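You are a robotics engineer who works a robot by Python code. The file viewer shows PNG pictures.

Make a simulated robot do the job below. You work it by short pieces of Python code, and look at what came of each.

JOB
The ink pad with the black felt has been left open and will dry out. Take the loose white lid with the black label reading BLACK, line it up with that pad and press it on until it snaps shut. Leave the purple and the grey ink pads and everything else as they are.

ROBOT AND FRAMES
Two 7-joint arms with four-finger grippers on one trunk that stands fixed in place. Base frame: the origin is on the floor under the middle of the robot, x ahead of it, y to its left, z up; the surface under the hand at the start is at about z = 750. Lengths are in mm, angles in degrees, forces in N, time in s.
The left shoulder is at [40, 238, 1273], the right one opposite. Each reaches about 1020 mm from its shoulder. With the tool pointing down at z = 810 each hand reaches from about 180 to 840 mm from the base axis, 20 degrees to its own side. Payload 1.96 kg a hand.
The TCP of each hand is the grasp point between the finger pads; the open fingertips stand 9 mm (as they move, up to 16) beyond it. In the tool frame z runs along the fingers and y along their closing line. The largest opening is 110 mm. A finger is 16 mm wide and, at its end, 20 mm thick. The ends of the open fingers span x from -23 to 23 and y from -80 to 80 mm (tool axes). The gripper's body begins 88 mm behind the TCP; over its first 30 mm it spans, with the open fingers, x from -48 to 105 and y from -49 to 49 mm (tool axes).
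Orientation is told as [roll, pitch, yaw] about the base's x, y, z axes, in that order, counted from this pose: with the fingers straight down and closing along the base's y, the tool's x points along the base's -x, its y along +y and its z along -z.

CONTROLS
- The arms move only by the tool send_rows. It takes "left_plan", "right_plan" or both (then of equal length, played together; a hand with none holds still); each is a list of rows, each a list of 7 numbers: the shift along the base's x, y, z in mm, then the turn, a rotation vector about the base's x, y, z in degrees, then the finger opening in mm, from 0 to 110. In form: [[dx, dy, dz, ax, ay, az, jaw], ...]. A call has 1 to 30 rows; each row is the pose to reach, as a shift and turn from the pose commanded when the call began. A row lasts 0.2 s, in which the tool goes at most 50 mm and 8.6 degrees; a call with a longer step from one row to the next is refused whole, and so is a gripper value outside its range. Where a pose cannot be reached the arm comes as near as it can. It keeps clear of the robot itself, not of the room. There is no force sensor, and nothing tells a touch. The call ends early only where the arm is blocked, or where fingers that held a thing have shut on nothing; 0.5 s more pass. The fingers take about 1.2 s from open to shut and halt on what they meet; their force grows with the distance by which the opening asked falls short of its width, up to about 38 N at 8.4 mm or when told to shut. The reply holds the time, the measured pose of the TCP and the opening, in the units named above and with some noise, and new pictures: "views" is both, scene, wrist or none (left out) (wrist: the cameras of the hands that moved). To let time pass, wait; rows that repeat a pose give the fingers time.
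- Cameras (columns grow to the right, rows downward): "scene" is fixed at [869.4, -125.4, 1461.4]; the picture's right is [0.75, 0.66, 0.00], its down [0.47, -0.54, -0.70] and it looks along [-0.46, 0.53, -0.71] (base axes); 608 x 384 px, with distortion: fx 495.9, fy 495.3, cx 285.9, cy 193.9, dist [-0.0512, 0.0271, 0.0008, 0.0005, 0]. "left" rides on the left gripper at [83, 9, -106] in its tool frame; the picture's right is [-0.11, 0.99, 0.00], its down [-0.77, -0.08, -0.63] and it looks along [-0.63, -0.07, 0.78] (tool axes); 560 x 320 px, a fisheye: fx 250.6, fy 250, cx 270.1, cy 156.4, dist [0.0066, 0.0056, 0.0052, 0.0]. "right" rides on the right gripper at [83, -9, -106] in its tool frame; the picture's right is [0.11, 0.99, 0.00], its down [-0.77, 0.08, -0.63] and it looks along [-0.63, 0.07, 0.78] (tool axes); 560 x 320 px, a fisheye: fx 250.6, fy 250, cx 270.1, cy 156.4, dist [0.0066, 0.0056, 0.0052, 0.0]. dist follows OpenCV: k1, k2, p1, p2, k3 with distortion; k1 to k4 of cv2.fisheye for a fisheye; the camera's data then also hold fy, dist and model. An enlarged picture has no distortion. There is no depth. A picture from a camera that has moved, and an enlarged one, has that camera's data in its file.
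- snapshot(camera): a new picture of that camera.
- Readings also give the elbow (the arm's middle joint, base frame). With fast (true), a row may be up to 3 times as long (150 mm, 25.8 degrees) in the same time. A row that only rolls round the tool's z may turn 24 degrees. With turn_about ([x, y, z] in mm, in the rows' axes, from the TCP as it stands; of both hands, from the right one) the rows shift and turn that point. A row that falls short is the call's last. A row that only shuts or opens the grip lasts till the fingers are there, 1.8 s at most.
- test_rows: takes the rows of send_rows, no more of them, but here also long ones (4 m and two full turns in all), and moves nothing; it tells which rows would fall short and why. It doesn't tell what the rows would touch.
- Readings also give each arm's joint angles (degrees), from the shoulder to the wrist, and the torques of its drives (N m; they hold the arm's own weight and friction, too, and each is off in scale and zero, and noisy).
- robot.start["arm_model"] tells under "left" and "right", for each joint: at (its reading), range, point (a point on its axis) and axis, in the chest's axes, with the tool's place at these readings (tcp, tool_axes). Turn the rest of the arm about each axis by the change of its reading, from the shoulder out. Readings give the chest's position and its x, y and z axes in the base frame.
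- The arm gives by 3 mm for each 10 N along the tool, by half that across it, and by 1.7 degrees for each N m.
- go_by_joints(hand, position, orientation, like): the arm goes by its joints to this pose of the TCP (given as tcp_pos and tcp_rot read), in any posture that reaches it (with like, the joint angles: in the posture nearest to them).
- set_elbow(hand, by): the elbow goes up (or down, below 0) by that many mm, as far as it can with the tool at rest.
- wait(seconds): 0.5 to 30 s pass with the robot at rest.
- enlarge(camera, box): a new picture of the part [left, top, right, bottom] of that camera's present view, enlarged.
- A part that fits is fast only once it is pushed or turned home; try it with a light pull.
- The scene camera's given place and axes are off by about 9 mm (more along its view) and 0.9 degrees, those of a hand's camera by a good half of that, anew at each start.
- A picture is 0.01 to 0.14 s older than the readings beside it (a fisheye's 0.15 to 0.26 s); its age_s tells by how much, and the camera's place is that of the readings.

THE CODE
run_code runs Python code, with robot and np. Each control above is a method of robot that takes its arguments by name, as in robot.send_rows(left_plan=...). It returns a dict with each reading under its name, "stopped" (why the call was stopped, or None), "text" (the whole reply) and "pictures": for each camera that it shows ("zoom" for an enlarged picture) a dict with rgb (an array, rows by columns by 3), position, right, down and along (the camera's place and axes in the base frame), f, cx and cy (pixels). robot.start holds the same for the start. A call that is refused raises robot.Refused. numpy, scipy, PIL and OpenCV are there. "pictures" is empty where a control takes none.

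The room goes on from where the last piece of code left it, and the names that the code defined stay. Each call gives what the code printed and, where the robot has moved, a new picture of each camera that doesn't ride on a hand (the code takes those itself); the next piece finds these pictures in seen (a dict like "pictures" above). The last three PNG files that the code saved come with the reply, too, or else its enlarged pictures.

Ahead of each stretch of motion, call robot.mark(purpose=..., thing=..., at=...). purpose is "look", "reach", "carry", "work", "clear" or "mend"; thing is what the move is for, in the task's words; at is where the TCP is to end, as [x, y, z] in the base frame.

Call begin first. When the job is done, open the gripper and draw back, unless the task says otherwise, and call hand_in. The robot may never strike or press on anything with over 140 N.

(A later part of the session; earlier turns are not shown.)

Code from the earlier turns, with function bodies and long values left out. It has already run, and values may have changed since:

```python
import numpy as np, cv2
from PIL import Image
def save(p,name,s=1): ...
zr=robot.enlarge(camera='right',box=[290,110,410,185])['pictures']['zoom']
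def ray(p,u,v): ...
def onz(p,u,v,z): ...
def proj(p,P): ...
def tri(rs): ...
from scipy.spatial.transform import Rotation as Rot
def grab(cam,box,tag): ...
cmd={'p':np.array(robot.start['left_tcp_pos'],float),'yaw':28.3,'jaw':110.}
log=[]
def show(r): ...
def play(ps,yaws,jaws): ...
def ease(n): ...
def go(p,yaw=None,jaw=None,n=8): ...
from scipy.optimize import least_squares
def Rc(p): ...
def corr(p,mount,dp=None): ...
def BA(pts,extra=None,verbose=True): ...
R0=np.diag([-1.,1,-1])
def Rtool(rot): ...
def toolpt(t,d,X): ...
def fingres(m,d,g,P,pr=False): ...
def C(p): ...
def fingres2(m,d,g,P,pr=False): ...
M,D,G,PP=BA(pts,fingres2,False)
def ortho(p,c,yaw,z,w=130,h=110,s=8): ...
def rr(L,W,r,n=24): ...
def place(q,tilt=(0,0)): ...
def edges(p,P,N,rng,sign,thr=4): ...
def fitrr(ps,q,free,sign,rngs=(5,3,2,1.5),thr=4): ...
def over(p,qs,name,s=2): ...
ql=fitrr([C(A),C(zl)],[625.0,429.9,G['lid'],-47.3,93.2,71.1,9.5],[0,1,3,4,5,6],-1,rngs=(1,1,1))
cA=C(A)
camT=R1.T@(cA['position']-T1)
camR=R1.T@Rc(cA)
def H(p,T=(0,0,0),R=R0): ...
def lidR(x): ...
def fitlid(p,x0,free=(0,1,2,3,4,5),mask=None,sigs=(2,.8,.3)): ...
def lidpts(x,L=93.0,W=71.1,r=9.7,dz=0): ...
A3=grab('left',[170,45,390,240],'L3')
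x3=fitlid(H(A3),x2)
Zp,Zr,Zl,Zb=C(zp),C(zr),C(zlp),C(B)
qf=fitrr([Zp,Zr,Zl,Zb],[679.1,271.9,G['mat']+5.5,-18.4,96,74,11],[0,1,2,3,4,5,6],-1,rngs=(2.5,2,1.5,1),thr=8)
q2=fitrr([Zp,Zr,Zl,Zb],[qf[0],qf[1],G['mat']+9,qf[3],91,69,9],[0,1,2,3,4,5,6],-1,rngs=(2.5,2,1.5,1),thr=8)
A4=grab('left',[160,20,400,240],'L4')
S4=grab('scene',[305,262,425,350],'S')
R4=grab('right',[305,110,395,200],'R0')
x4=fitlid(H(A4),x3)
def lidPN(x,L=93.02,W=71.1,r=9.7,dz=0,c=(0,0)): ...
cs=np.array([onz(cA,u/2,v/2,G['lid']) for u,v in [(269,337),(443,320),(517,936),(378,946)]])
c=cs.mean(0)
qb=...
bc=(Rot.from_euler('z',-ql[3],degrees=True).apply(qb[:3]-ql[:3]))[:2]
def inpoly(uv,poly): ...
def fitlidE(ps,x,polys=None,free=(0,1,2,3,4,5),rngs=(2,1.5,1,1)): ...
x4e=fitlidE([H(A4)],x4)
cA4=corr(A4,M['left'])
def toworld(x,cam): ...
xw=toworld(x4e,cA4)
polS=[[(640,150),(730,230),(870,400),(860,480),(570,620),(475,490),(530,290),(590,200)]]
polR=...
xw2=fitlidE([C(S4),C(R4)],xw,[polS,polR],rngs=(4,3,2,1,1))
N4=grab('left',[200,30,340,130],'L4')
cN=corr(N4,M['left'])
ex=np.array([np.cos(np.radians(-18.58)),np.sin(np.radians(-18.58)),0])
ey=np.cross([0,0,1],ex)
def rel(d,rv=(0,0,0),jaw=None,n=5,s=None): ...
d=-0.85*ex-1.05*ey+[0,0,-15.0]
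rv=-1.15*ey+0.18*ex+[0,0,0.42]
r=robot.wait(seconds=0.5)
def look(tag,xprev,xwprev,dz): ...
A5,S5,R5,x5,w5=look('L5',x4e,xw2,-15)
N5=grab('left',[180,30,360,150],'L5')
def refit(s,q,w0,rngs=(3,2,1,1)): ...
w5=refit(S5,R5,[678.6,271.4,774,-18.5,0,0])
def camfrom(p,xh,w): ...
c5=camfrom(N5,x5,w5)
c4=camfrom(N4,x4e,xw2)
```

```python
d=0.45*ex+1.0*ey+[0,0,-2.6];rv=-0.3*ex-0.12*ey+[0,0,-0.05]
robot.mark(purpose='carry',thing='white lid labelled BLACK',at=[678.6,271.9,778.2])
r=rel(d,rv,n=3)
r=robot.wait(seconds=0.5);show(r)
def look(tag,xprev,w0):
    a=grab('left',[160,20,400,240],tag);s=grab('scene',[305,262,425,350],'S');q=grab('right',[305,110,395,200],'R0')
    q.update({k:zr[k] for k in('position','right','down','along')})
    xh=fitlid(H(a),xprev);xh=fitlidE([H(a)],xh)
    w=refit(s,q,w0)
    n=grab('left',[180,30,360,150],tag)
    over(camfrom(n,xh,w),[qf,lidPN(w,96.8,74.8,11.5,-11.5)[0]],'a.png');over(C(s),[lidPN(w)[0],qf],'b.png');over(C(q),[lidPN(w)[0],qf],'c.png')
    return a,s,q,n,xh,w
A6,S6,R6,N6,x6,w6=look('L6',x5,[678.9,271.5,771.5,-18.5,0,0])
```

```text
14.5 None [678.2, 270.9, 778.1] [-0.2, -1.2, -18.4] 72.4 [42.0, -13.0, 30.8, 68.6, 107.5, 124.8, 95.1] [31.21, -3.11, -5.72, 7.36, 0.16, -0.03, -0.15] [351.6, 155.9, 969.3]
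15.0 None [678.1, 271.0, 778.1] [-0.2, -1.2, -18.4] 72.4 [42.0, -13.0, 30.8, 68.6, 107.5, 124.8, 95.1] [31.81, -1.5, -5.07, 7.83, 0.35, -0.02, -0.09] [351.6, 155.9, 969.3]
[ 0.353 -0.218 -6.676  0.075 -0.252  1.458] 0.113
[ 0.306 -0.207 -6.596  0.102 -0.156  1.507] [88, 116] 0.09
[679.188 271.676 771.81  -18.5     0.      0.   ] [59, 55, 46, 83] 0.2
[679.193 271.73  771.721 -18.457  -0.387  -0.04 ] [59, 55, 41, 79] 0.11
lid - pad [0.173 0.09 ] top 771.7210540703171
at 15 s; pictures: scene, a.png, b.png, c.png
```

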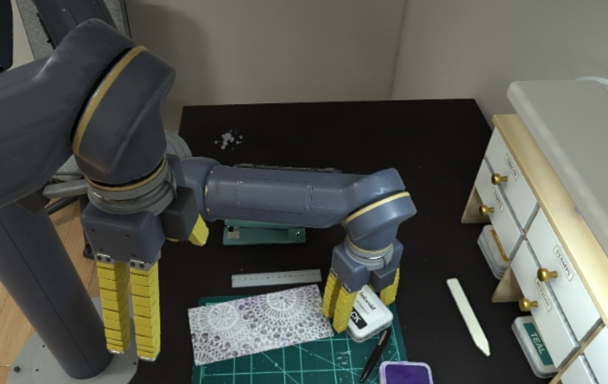

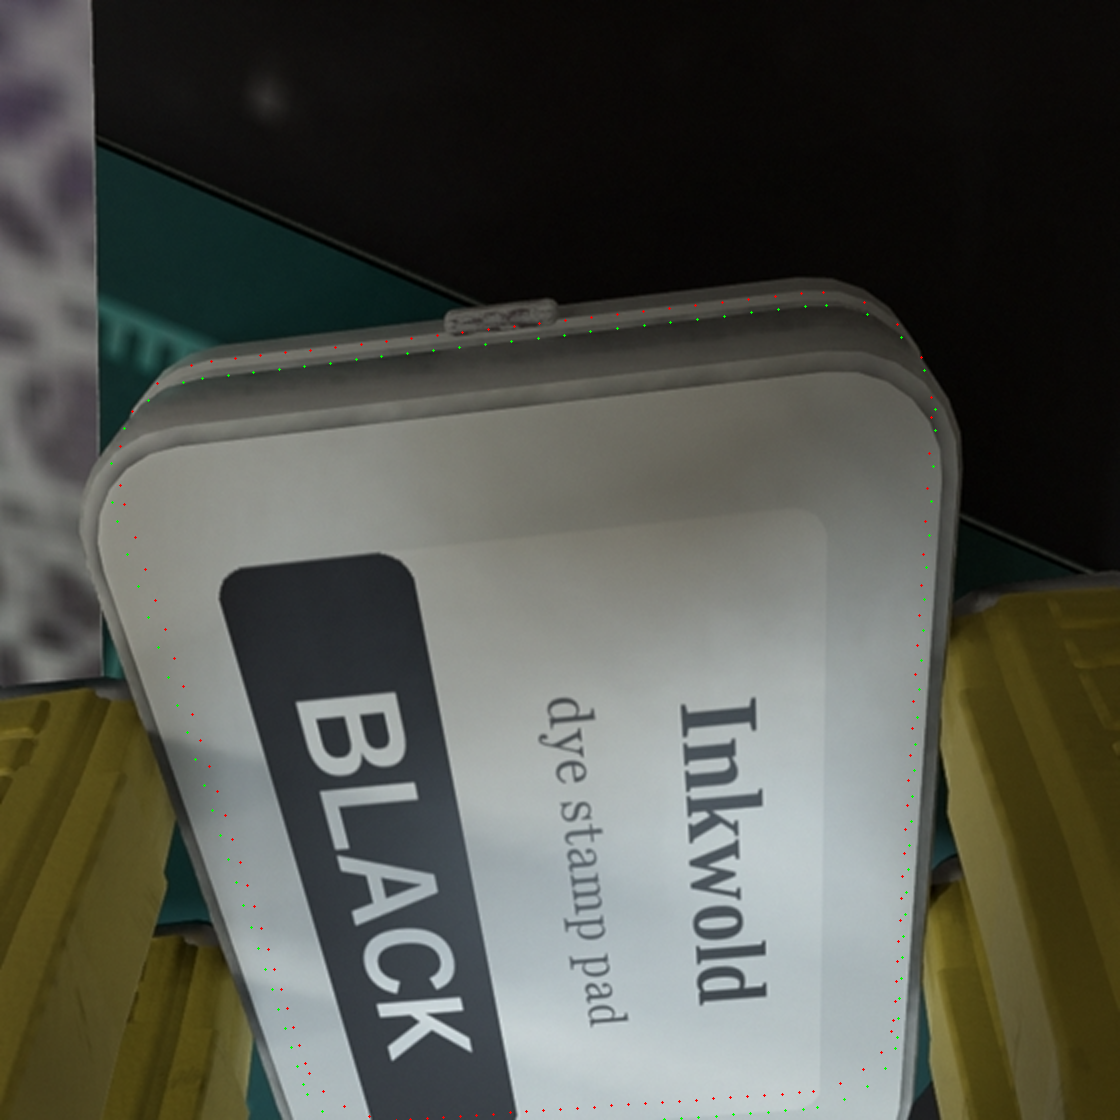

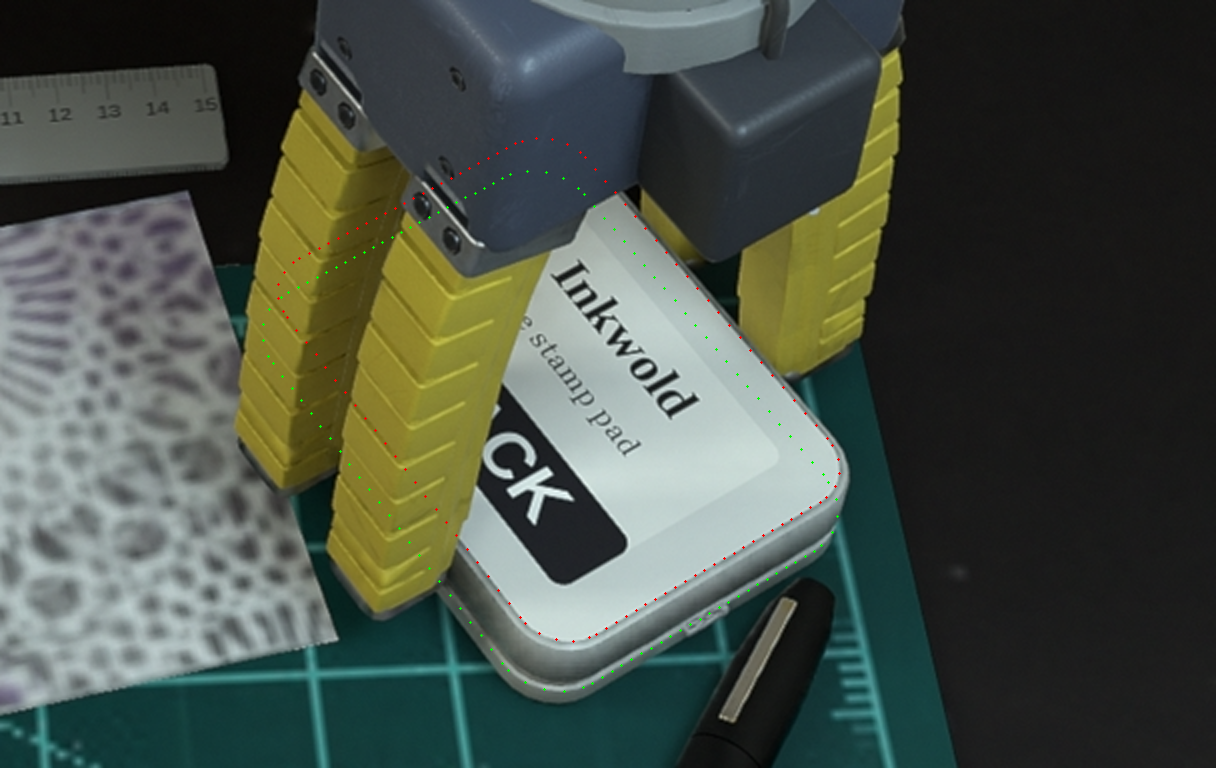

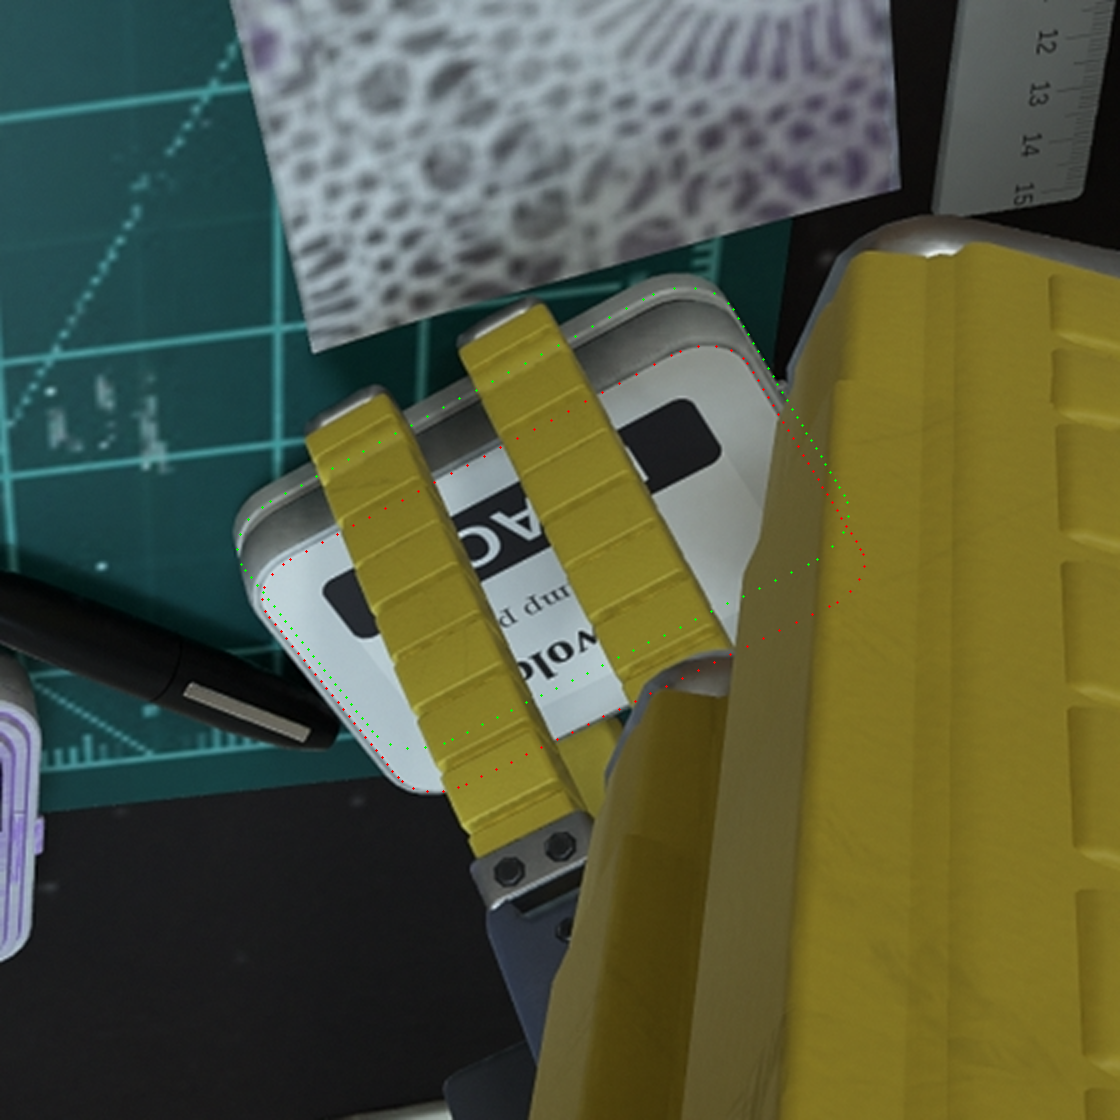

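```python
robot.mark(purpose='work',thing='white lid onto the black ink pad',at=[678.1,271.0,774.5])
r=rel([0,0,-12],n=7)
r=robot.wait(seconds=0.5);show(r)
A7,S7,R7,N7,x7,w7=look('L7',x6,[679.1,271.7,769,-18.5,0,0])
```

```text
16.4 None [678.6, 271.6, 774.9] [-0.1, -1.5, -18.3] 73.8 [42.0, -13.0, 31.2, 68.0, 108.3, 123.3, 96.0] [22.65, -2.24, -2.44, 3.03, 0.91, -0.42, -0.06] [350.2, 155.3, 968.8]
16.9 None [678.8, 271.6, 774.9] [-0.1, -1.5, -18.3] 73.8 [42.0, -13.0, 31.2, 68.0, 108.4, 123.3, 96.1] [22.44, -3.04, -2.68, 3.15, 0.71, -0.36, -0.12] [350.2, 155.3, 968.8]
[ 0.343 -0.209 -5.828  0.076 -0.313  1.42 ] 0.113
[ 0.306 -0.199 -5.762  0.096 -0.217  1.459] [88, 116] 0.08
[679.951 272.93  767.751 -18.5     0.      0.   ] [60, 57, 14, 20] 0.1
[679.889 273.118 767.463 -18.489  -0.262   0.09 ] [60, 57, 14, 19] 0.1
lid - pad [0.391 1.627] top 767.4634580315762
at 17 s; pictures: scene, a.png, b.png, c.png
```

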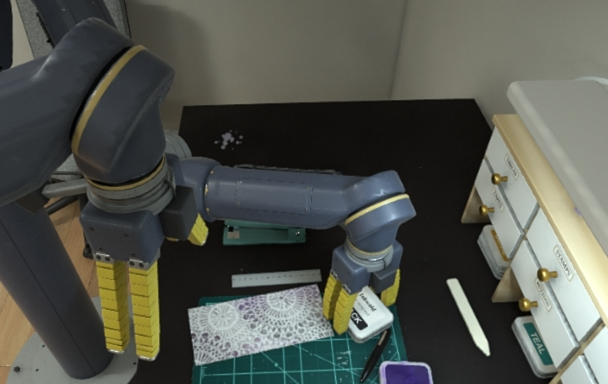

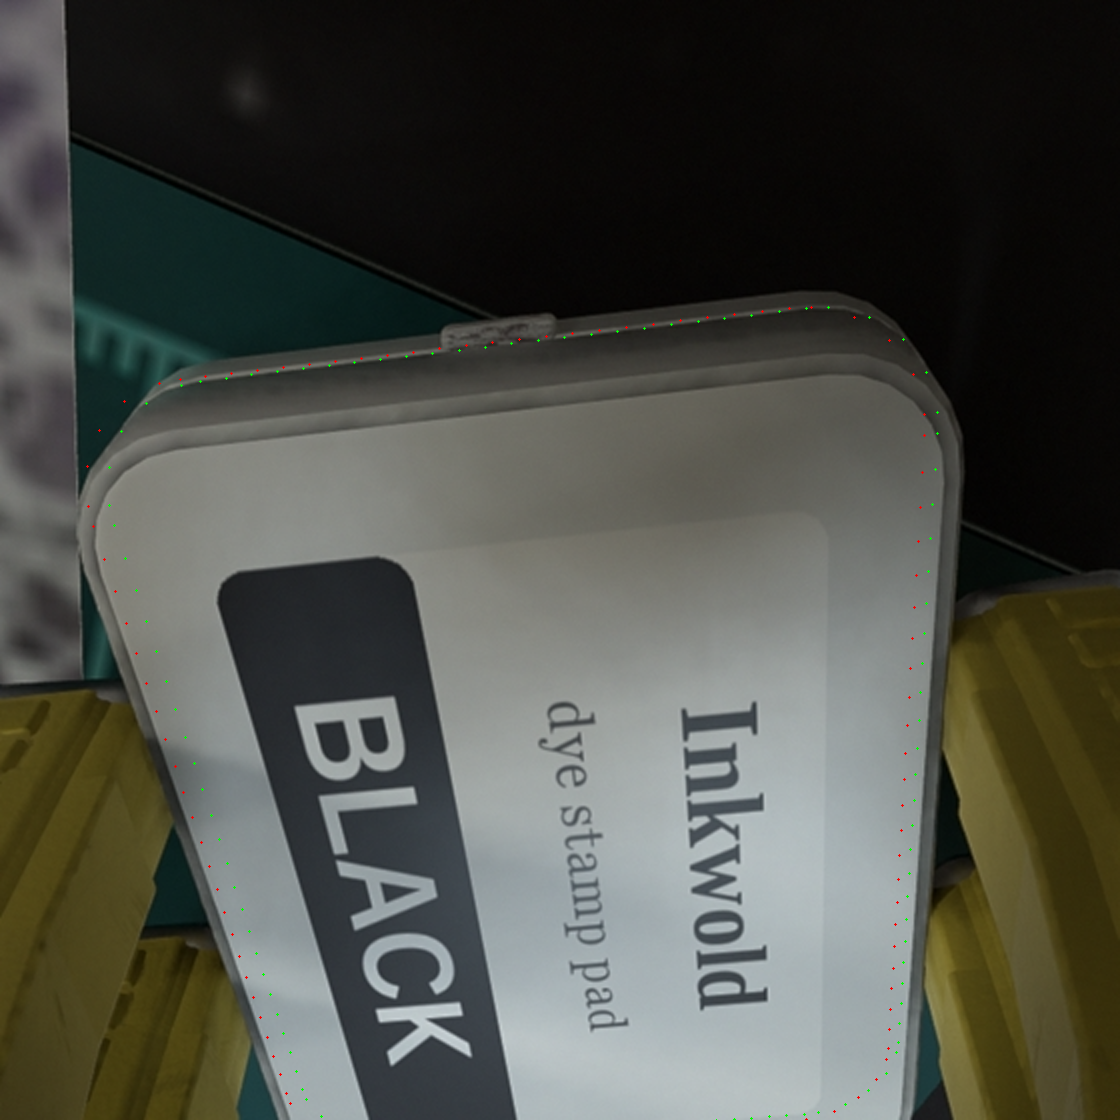

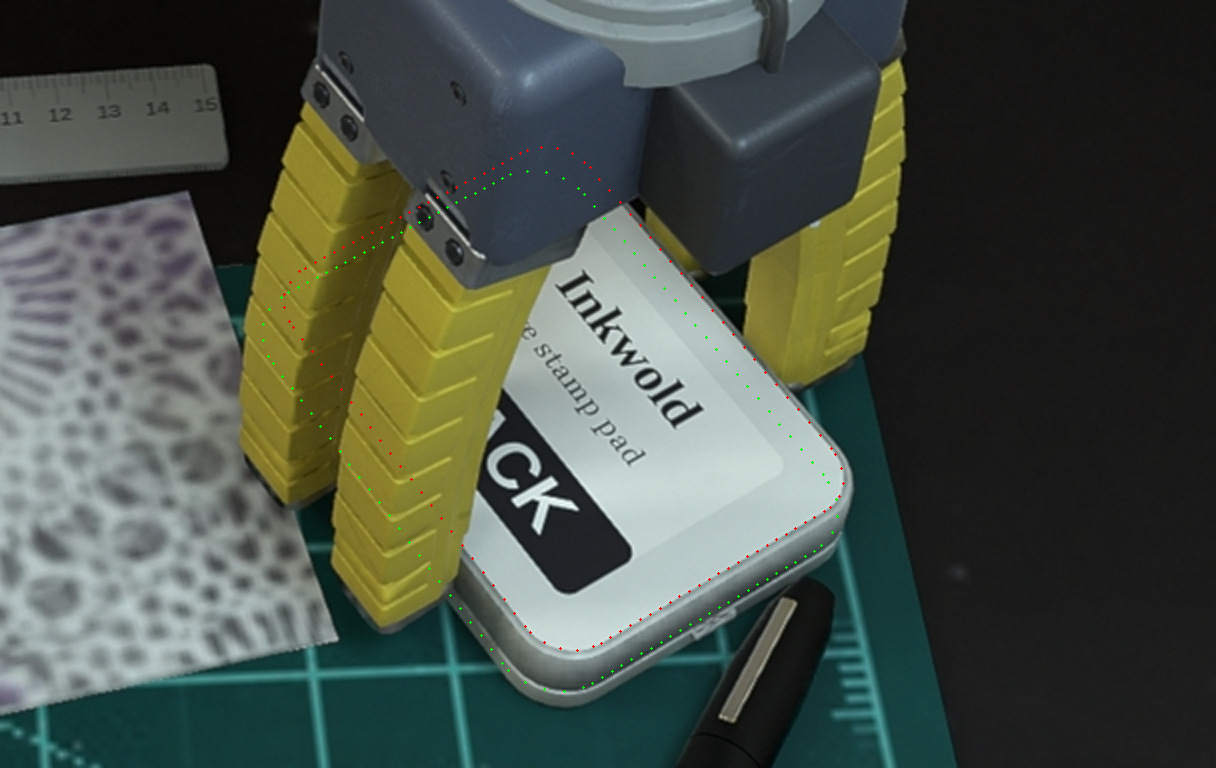

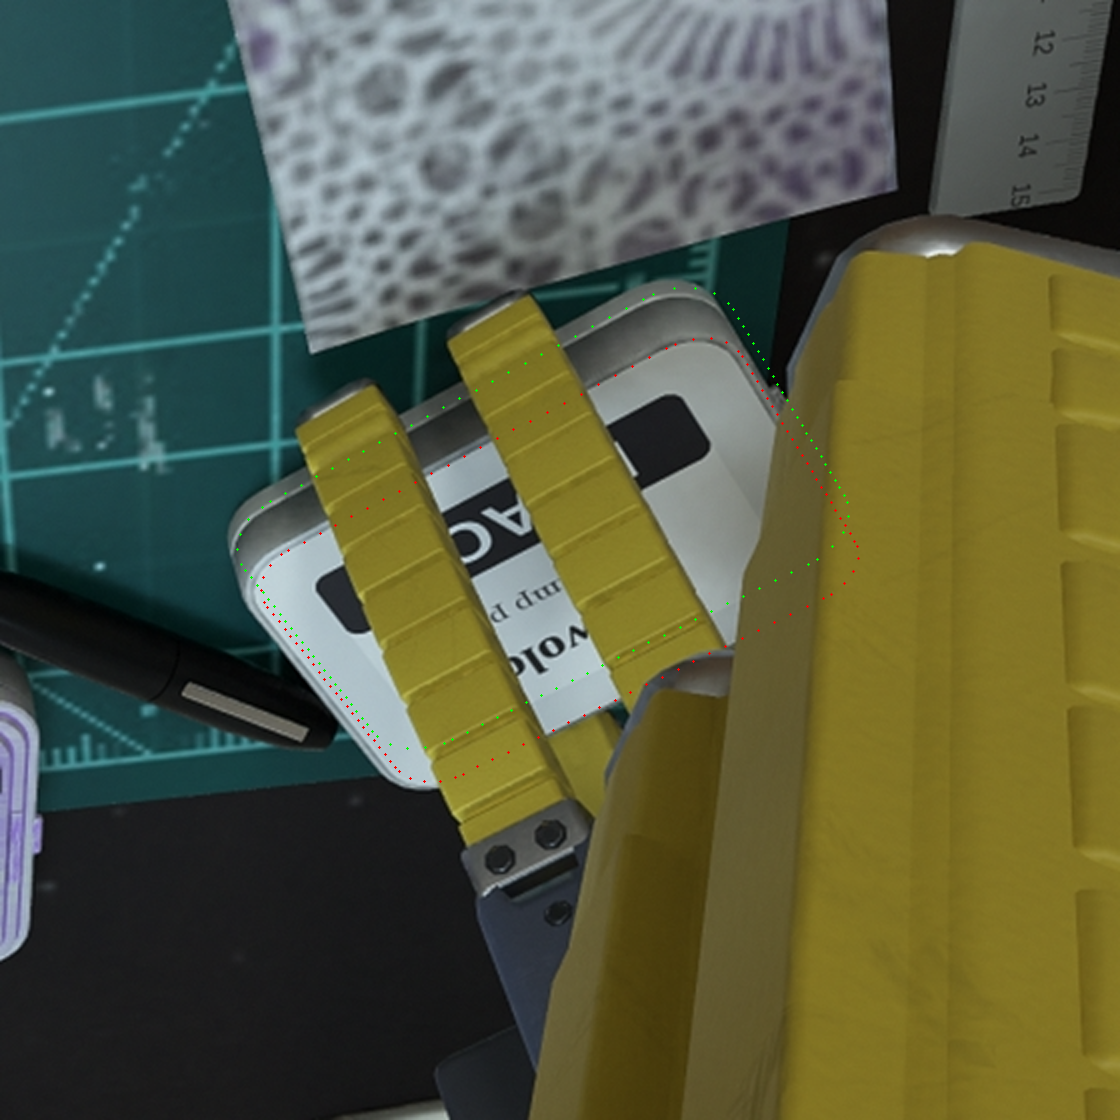

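```python
Z7=grab('scene',[340,305,400,345],'S')
robot.mark(purpose='work',thing='white lid on the black ink pad (light pull)',at=[678.1,271.0,781.0])
r=rel([0,0,15],n=6)
r=robot.wait(seconds=0.5);show(r)
A8,S8,R8,N8,x8,w8=look('L8',x7,[679.2,271.8,775,-18.5,0,0])
Z8=grab('scene',[340,305,400,345],'S')
Image.fromarray(np.vstack([cv2.resize(z['rgb'],None,fx=1.5,fy=1.5,interpolation=cv2.INTER_CUBIC) for z in (Z7,Z8)])).save('b.png')
```

```text
18.4 None [677.2, 271.1, 781.2] [-0.2, -1.2, -18.3] 72.4 [42.1, -13.2, 31.1, 69.0, 106.9, 125.3, 94.5] [32.95, -2.61, -5.96, 7.99, 0.23, 0.05, -0.31] [353.2, 154.9, 967.7]
18.9 None [677.3, 271.1, 781.1] [-0.2, -1.2, -18.3] 72.4 [42.1, -13.2, 31.1, 69.0, 106.9, 125.3, 94.5] [32.88, -1.56, -5.76, 7.96, 0.32, -0.06, -0.05] [354.1, 155.4, 971.3]
[ 0.35  -0.215 -6.64   0.075 -0.253  1.447] 0.116
[ 0.306 -0.203 -6.569  0.104 -0.17   1.494] [88, 116] 0.09
[678.783 271.461 774.19  -18.5     0.      0.   ] [53, 55, 40, 84] 0.2
[678.796 271.547 774.093 -18.468  -0.373  -0.049] [53, 55, 34, 80] 0.11
lid - pad [-0.145 -0.21 ] top 774.0932407829066
at 19 s; pictures: scene, a.png, c.png, b.png
```

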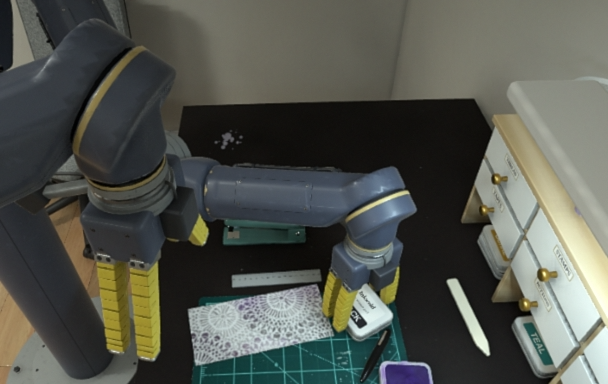

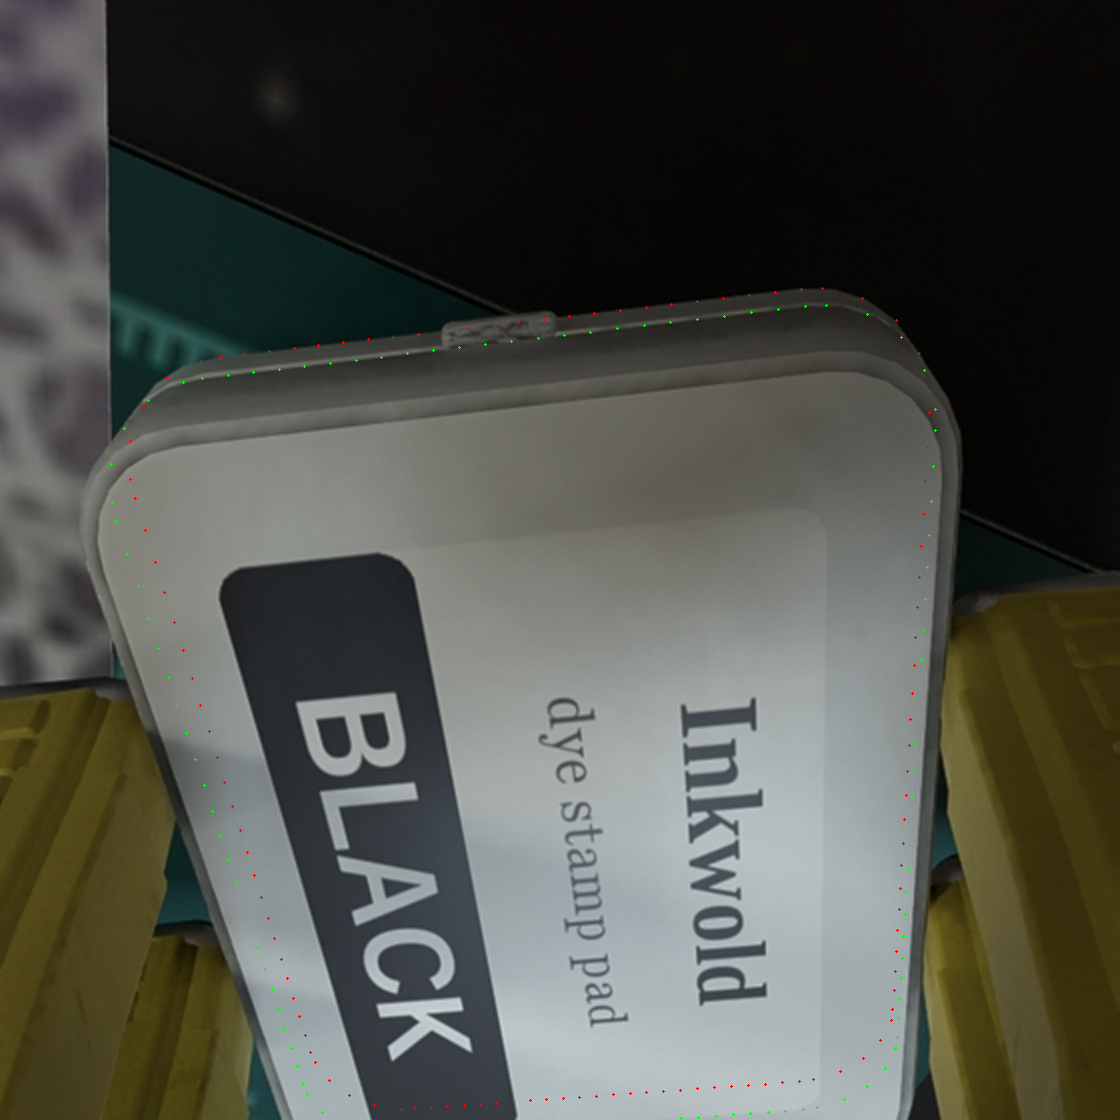

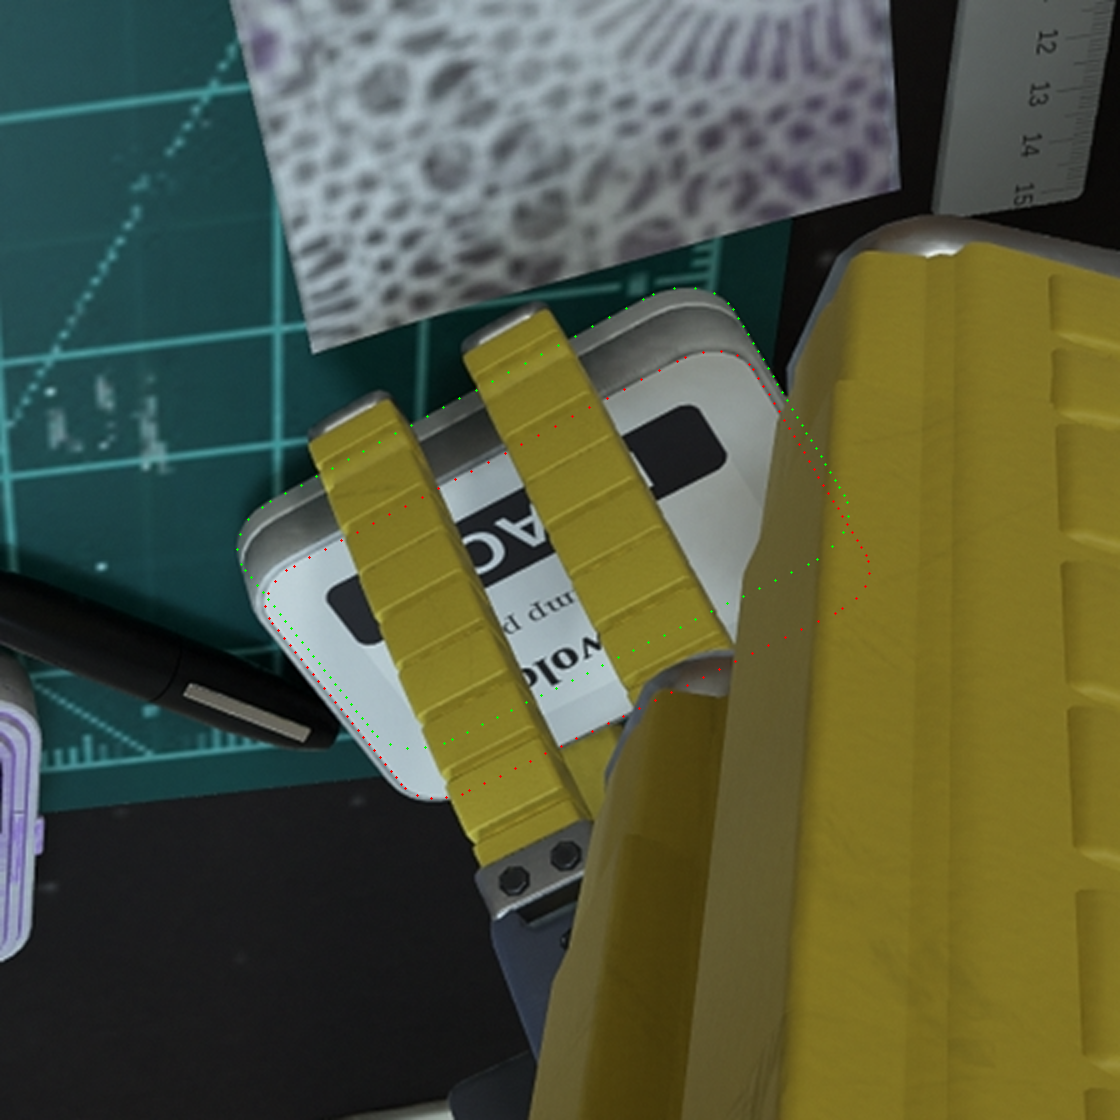

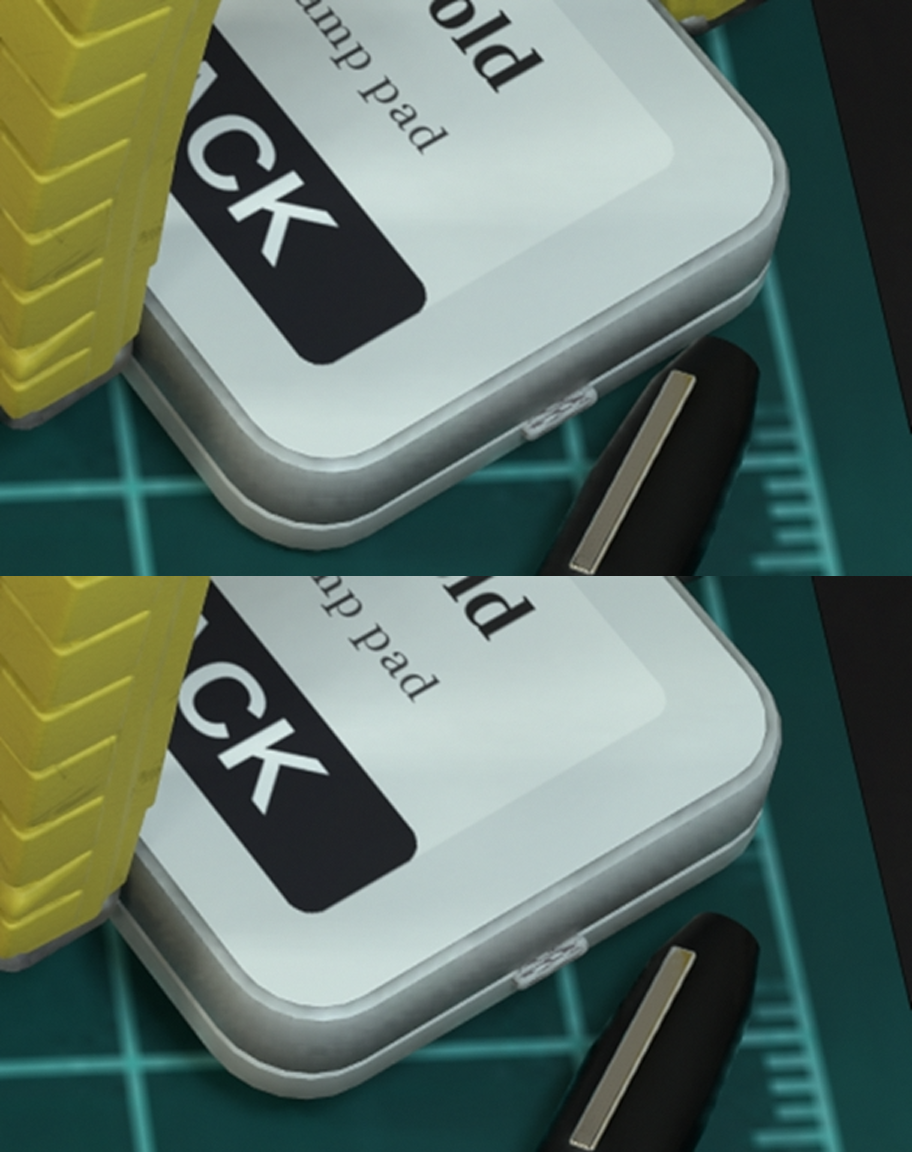

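```python
def fitbase(items,q,free,rngs=(3,2,1.5,1)):
    q=np.array(q,float)
    for rng in rngs:
        P,N=place(q,TILT);E=[]
        for p in items:
            e,n,ok=edges(p,P,N,rng,-1,5)
            v=p['position']-P;v/=np.linalg.norm(v,axis=1)[:,None];ok&=(v*N).sum(1)>.15
            i=np.clip(e.round().astype(int),0,[p['rgb'].shape[1]-1,p['rgb'].shape[0]-1])
            yel=cv2.dilate(((p['rgb'][...,0].astype(int)-p['rgb'][...,2])>30).astype(np.uint8),np.ones((13,13)))
            ok&=yel[i[:,1],i[:,0]]==0;E.append((e,n,ok))
        def res(x):
            qq=q.copy();qq[free]=x;P,_=place(qq,TILT)
            return np.concatenate([((proj(p,P)-e)*n).sum(1)[ok] for p,(e,n,ok) in zip(items,E)])
        s=least_squares(res,q[free],loss='cauchy',f_scale=.3);q[free]=s.x
    print(q,[int(e[2].sum()) for e in E],np.median(abs(s.fun)).round(2));return q
TILT=(0,0)
b0=fitbase([Zp,Zr,Zl,c4],[679,271.7,G['mat'],-18.58,96.8,74.8,11.5],[4,5,6])
b6=fitbase([C(S6),C(R6),camfrom(N6,x6,w6)],b0,[0,1,2,3])
TILT=w8[4:6]
b8=fitbase([C(S8),C(R8),camfrom(N8,x8,w8)],np.r_[w8[:2],w8[2]-17.7,w8[3],b0[4:]],[0,1,2,3])
print('closed height',w8[2]-b8[2]+b6[2]-b0[2],'offset',lidR(w8).T@(b8[:3]-w8[:3]))
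for nm,o in (('far tab',[(Zp,787,624),(Zr,352,696)]),('near tab',[(Zp,397,140),(Zl,774,499),(Zb,284,247),(c4,473,246)])):
    P,e=tri([ray(p,(u-.5)/2,(v-.5)/2) for p,u,v in o]);print(nm,P[2]-G['mat'],e)
print('lid height',G['lid']-G['table'],'flange',qf[2]-G['mat'])
save(grab('right',[318,128,358,168],'R0'),'a.png',2);save(grab('scene',[500,310,570,380],'S'),'b.png',2)
```

```text
[679.    271.7   750.525 -18.58   95.241  73.111  11.73 ] [54, 30, 5, 1] 0.14
[679.182 271.239 751.476 -18.569  95.241  73.111  11.73 ] [35, 13, 23] 0.1
[679.073 270.759 756.427 -18.597  95.241  73.111  11.73 ] [35, 14, 22] 0.11
closed height 18.616618492458315 offset [  0.497  -0.544 -17.67 ]
far tab 5.092385290766515 [0.29, 0.29]
near tab 6.220739847430195 [0.26, 0.18, 0.1, 0.11]
lid height 11.454823228819919 flange 6.561618786650115
at 19 s; pictures: a.png, b.png
```

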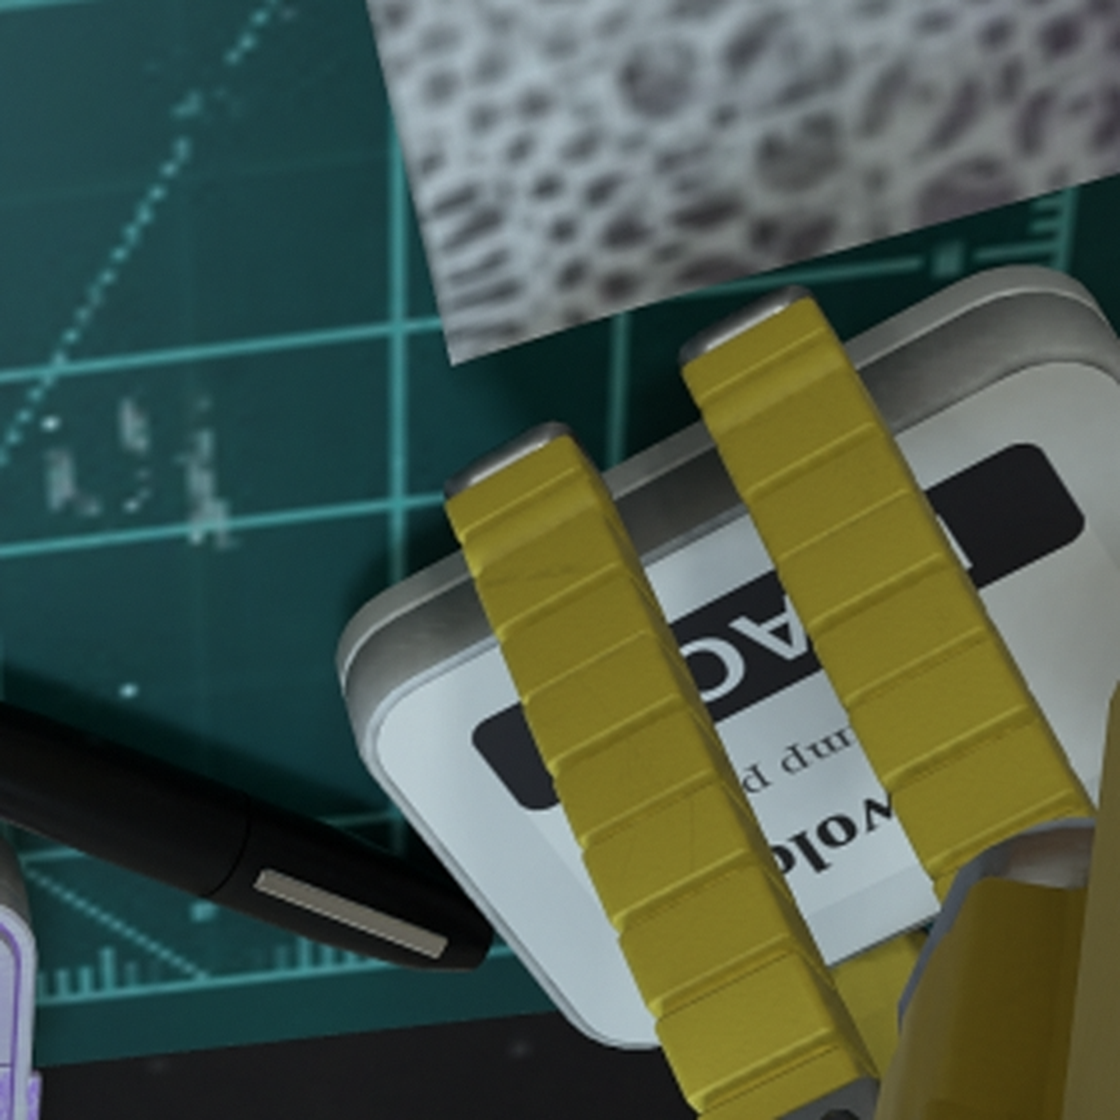

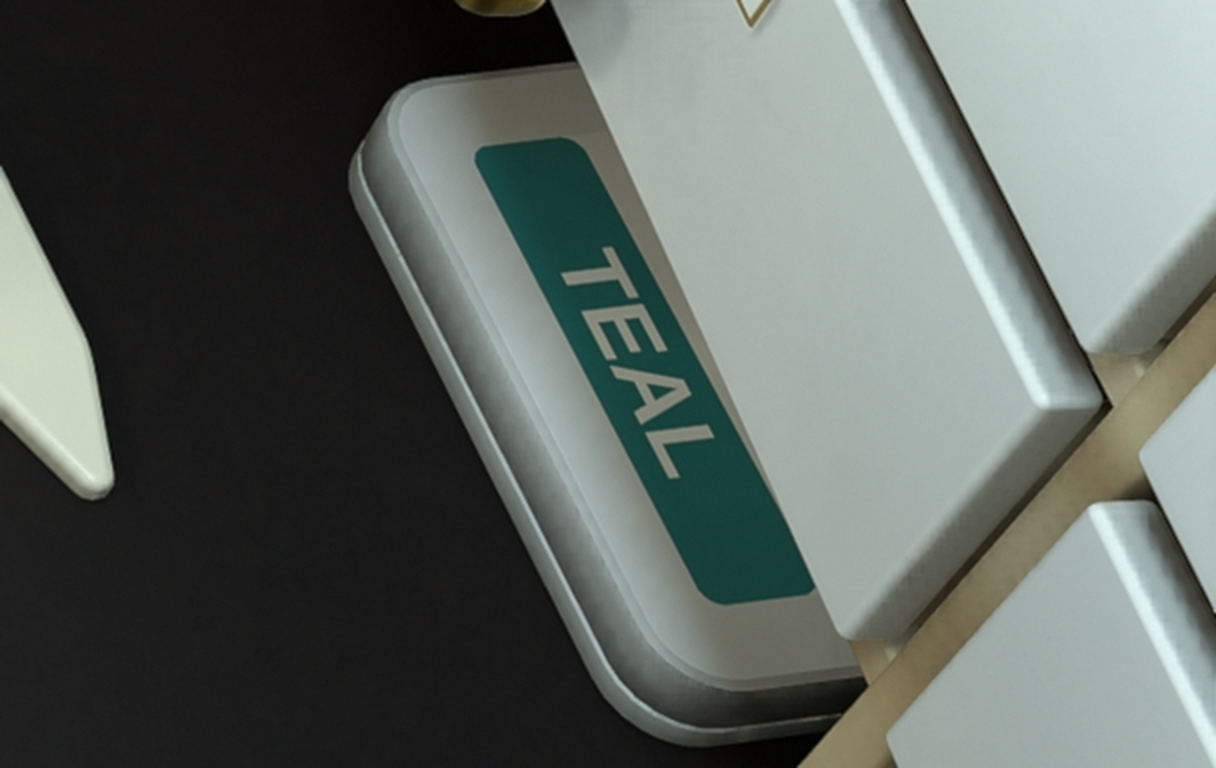

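```python
robot.mark(purpose='carry',thing='closed black ink pad',at=[677.8,271.2,775.0])
r=rel([0,0,-7.2],n=4)
robot.mark(purpose='clear',thing='closed black ink pad',at=[640,310,900])
r=rel([0,0,0],jaw=92,n=1)
a=np.zeros(3);d=np.array([-38,39,126.]);b=np.array([0,0,70.])
ps=[2*(1-t)*t*b+t*t*d for t in ease(9)]
r=play([cmd['p']+p for p in ps],[cmd['yaw']]*9,[92]*9)
r=robot.wait(seconds=0.5)
S9=grab('scene',[305,262,425,350],'S');R9=grab('right',[250,110,395,210],'R0');A9=grab('left',[170,20,350,200],'L9')
w9=fitlidE([C(S9),C(R9)],[679.2,271.8,768.2,-18.5,0,0],free=(0,1,2),rngs=(3,2,1));w9=fitlidE([C(S9),C(R9)],w9)
save(S9,'a.png',2);save(R9,'b.png',2);save(A9,'c.png',2)
```

```text
19.9 None [679.4, 272.1, 775.4] [-0.1, -1.3, -18.4] 72.4 [41.6, -12.6, 30.1, 68.4, 108.6, 124.4, 95.9] [29.97, 0.18, -4.37, 6.82, 0.2, -0.29, -0.28] [350.0, 157.6, 966.5]
20.7 None [678.4, 272.1, 773.4] [-0.1, -1.4, -18.3] 92.8 [41.6, -12.6, 30.2, 68.2, 108.9, 124.0, 96.2] [32.37, -2.94, -5.65, 9.06, 0.23, 0.12, -0.2] [352.0, 157.7, 966.8]
22.9 None [639.1, 310.7, 898.5] [-0.2, -1.5, -18.4] 92.8 [47.1, -17.0, 37.4, 87.7, 74.1, 154.1, 57.8] [32.44, -1.46, -7.1, 6.95, 0.16, -0.01, -0.15] [370.2, 127.4, 998.9]
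[679.077 273.425 767.399 -18.5     0.      0.   ] [116, 116, 68, 116] 0.11
[679.074 273.418 767.4   -18.486  -0.076  -0.134] [116, 116, 68, 116] 0.1
at 23 s; pictures: scene, a.png, b.png, c.png
```

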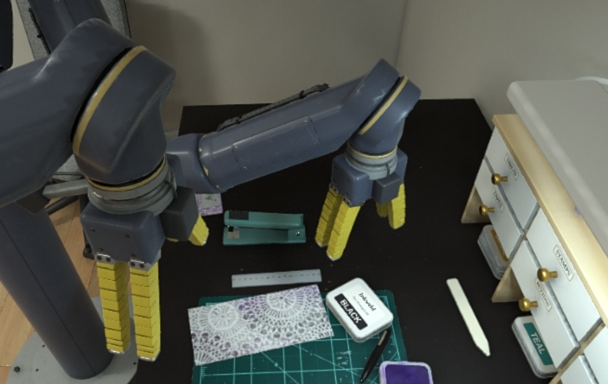

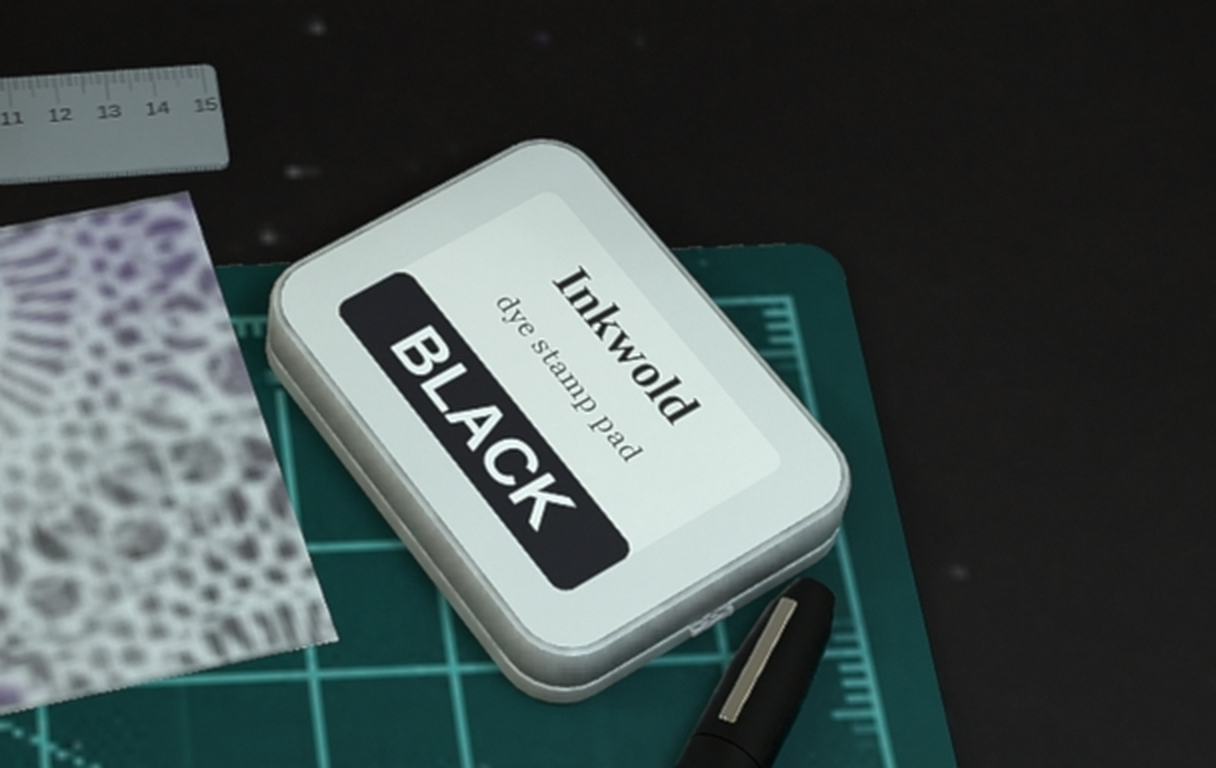

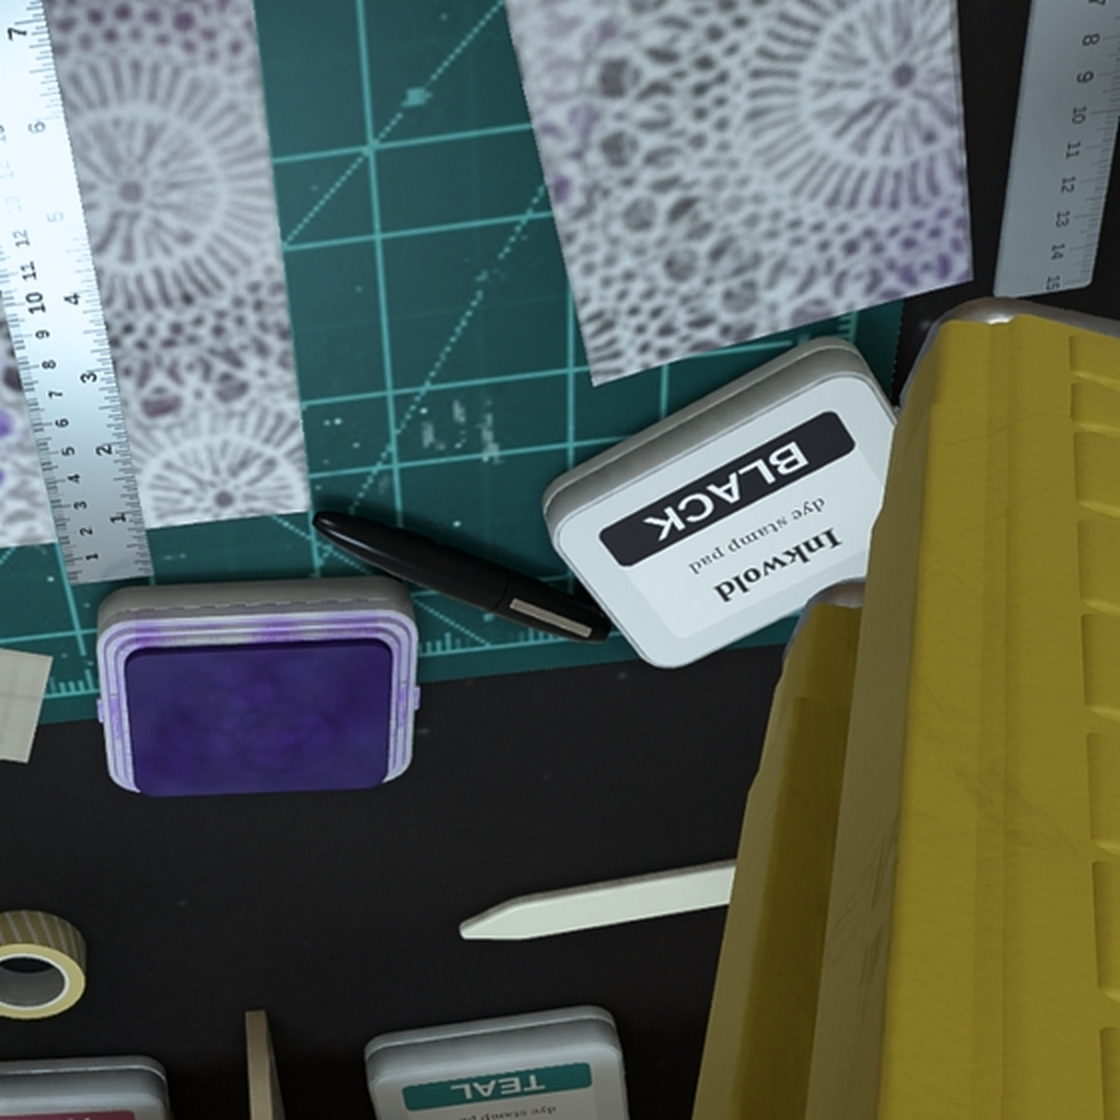

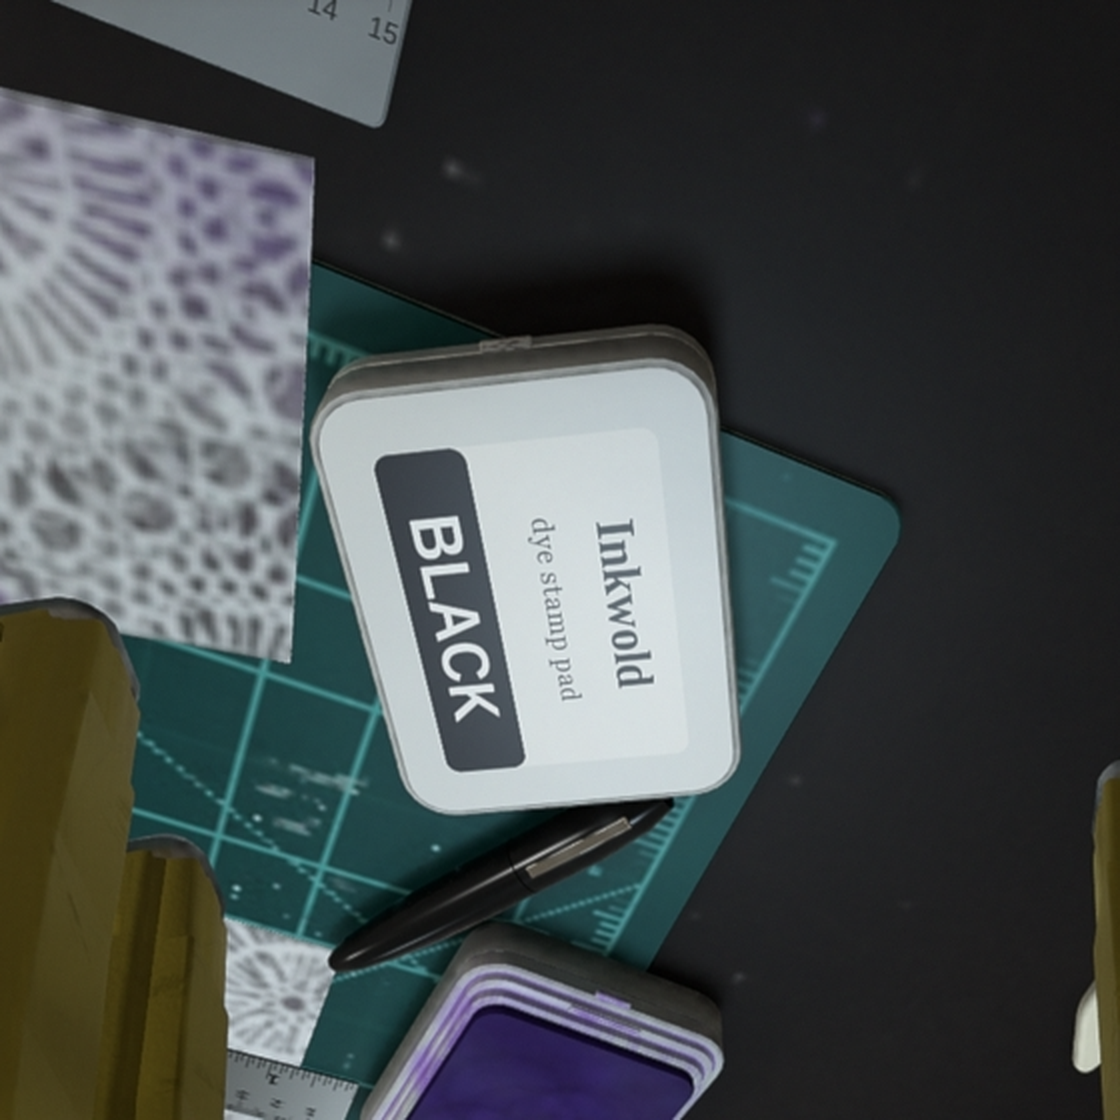

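Request:
hand_in()

```text
Handed in.
```

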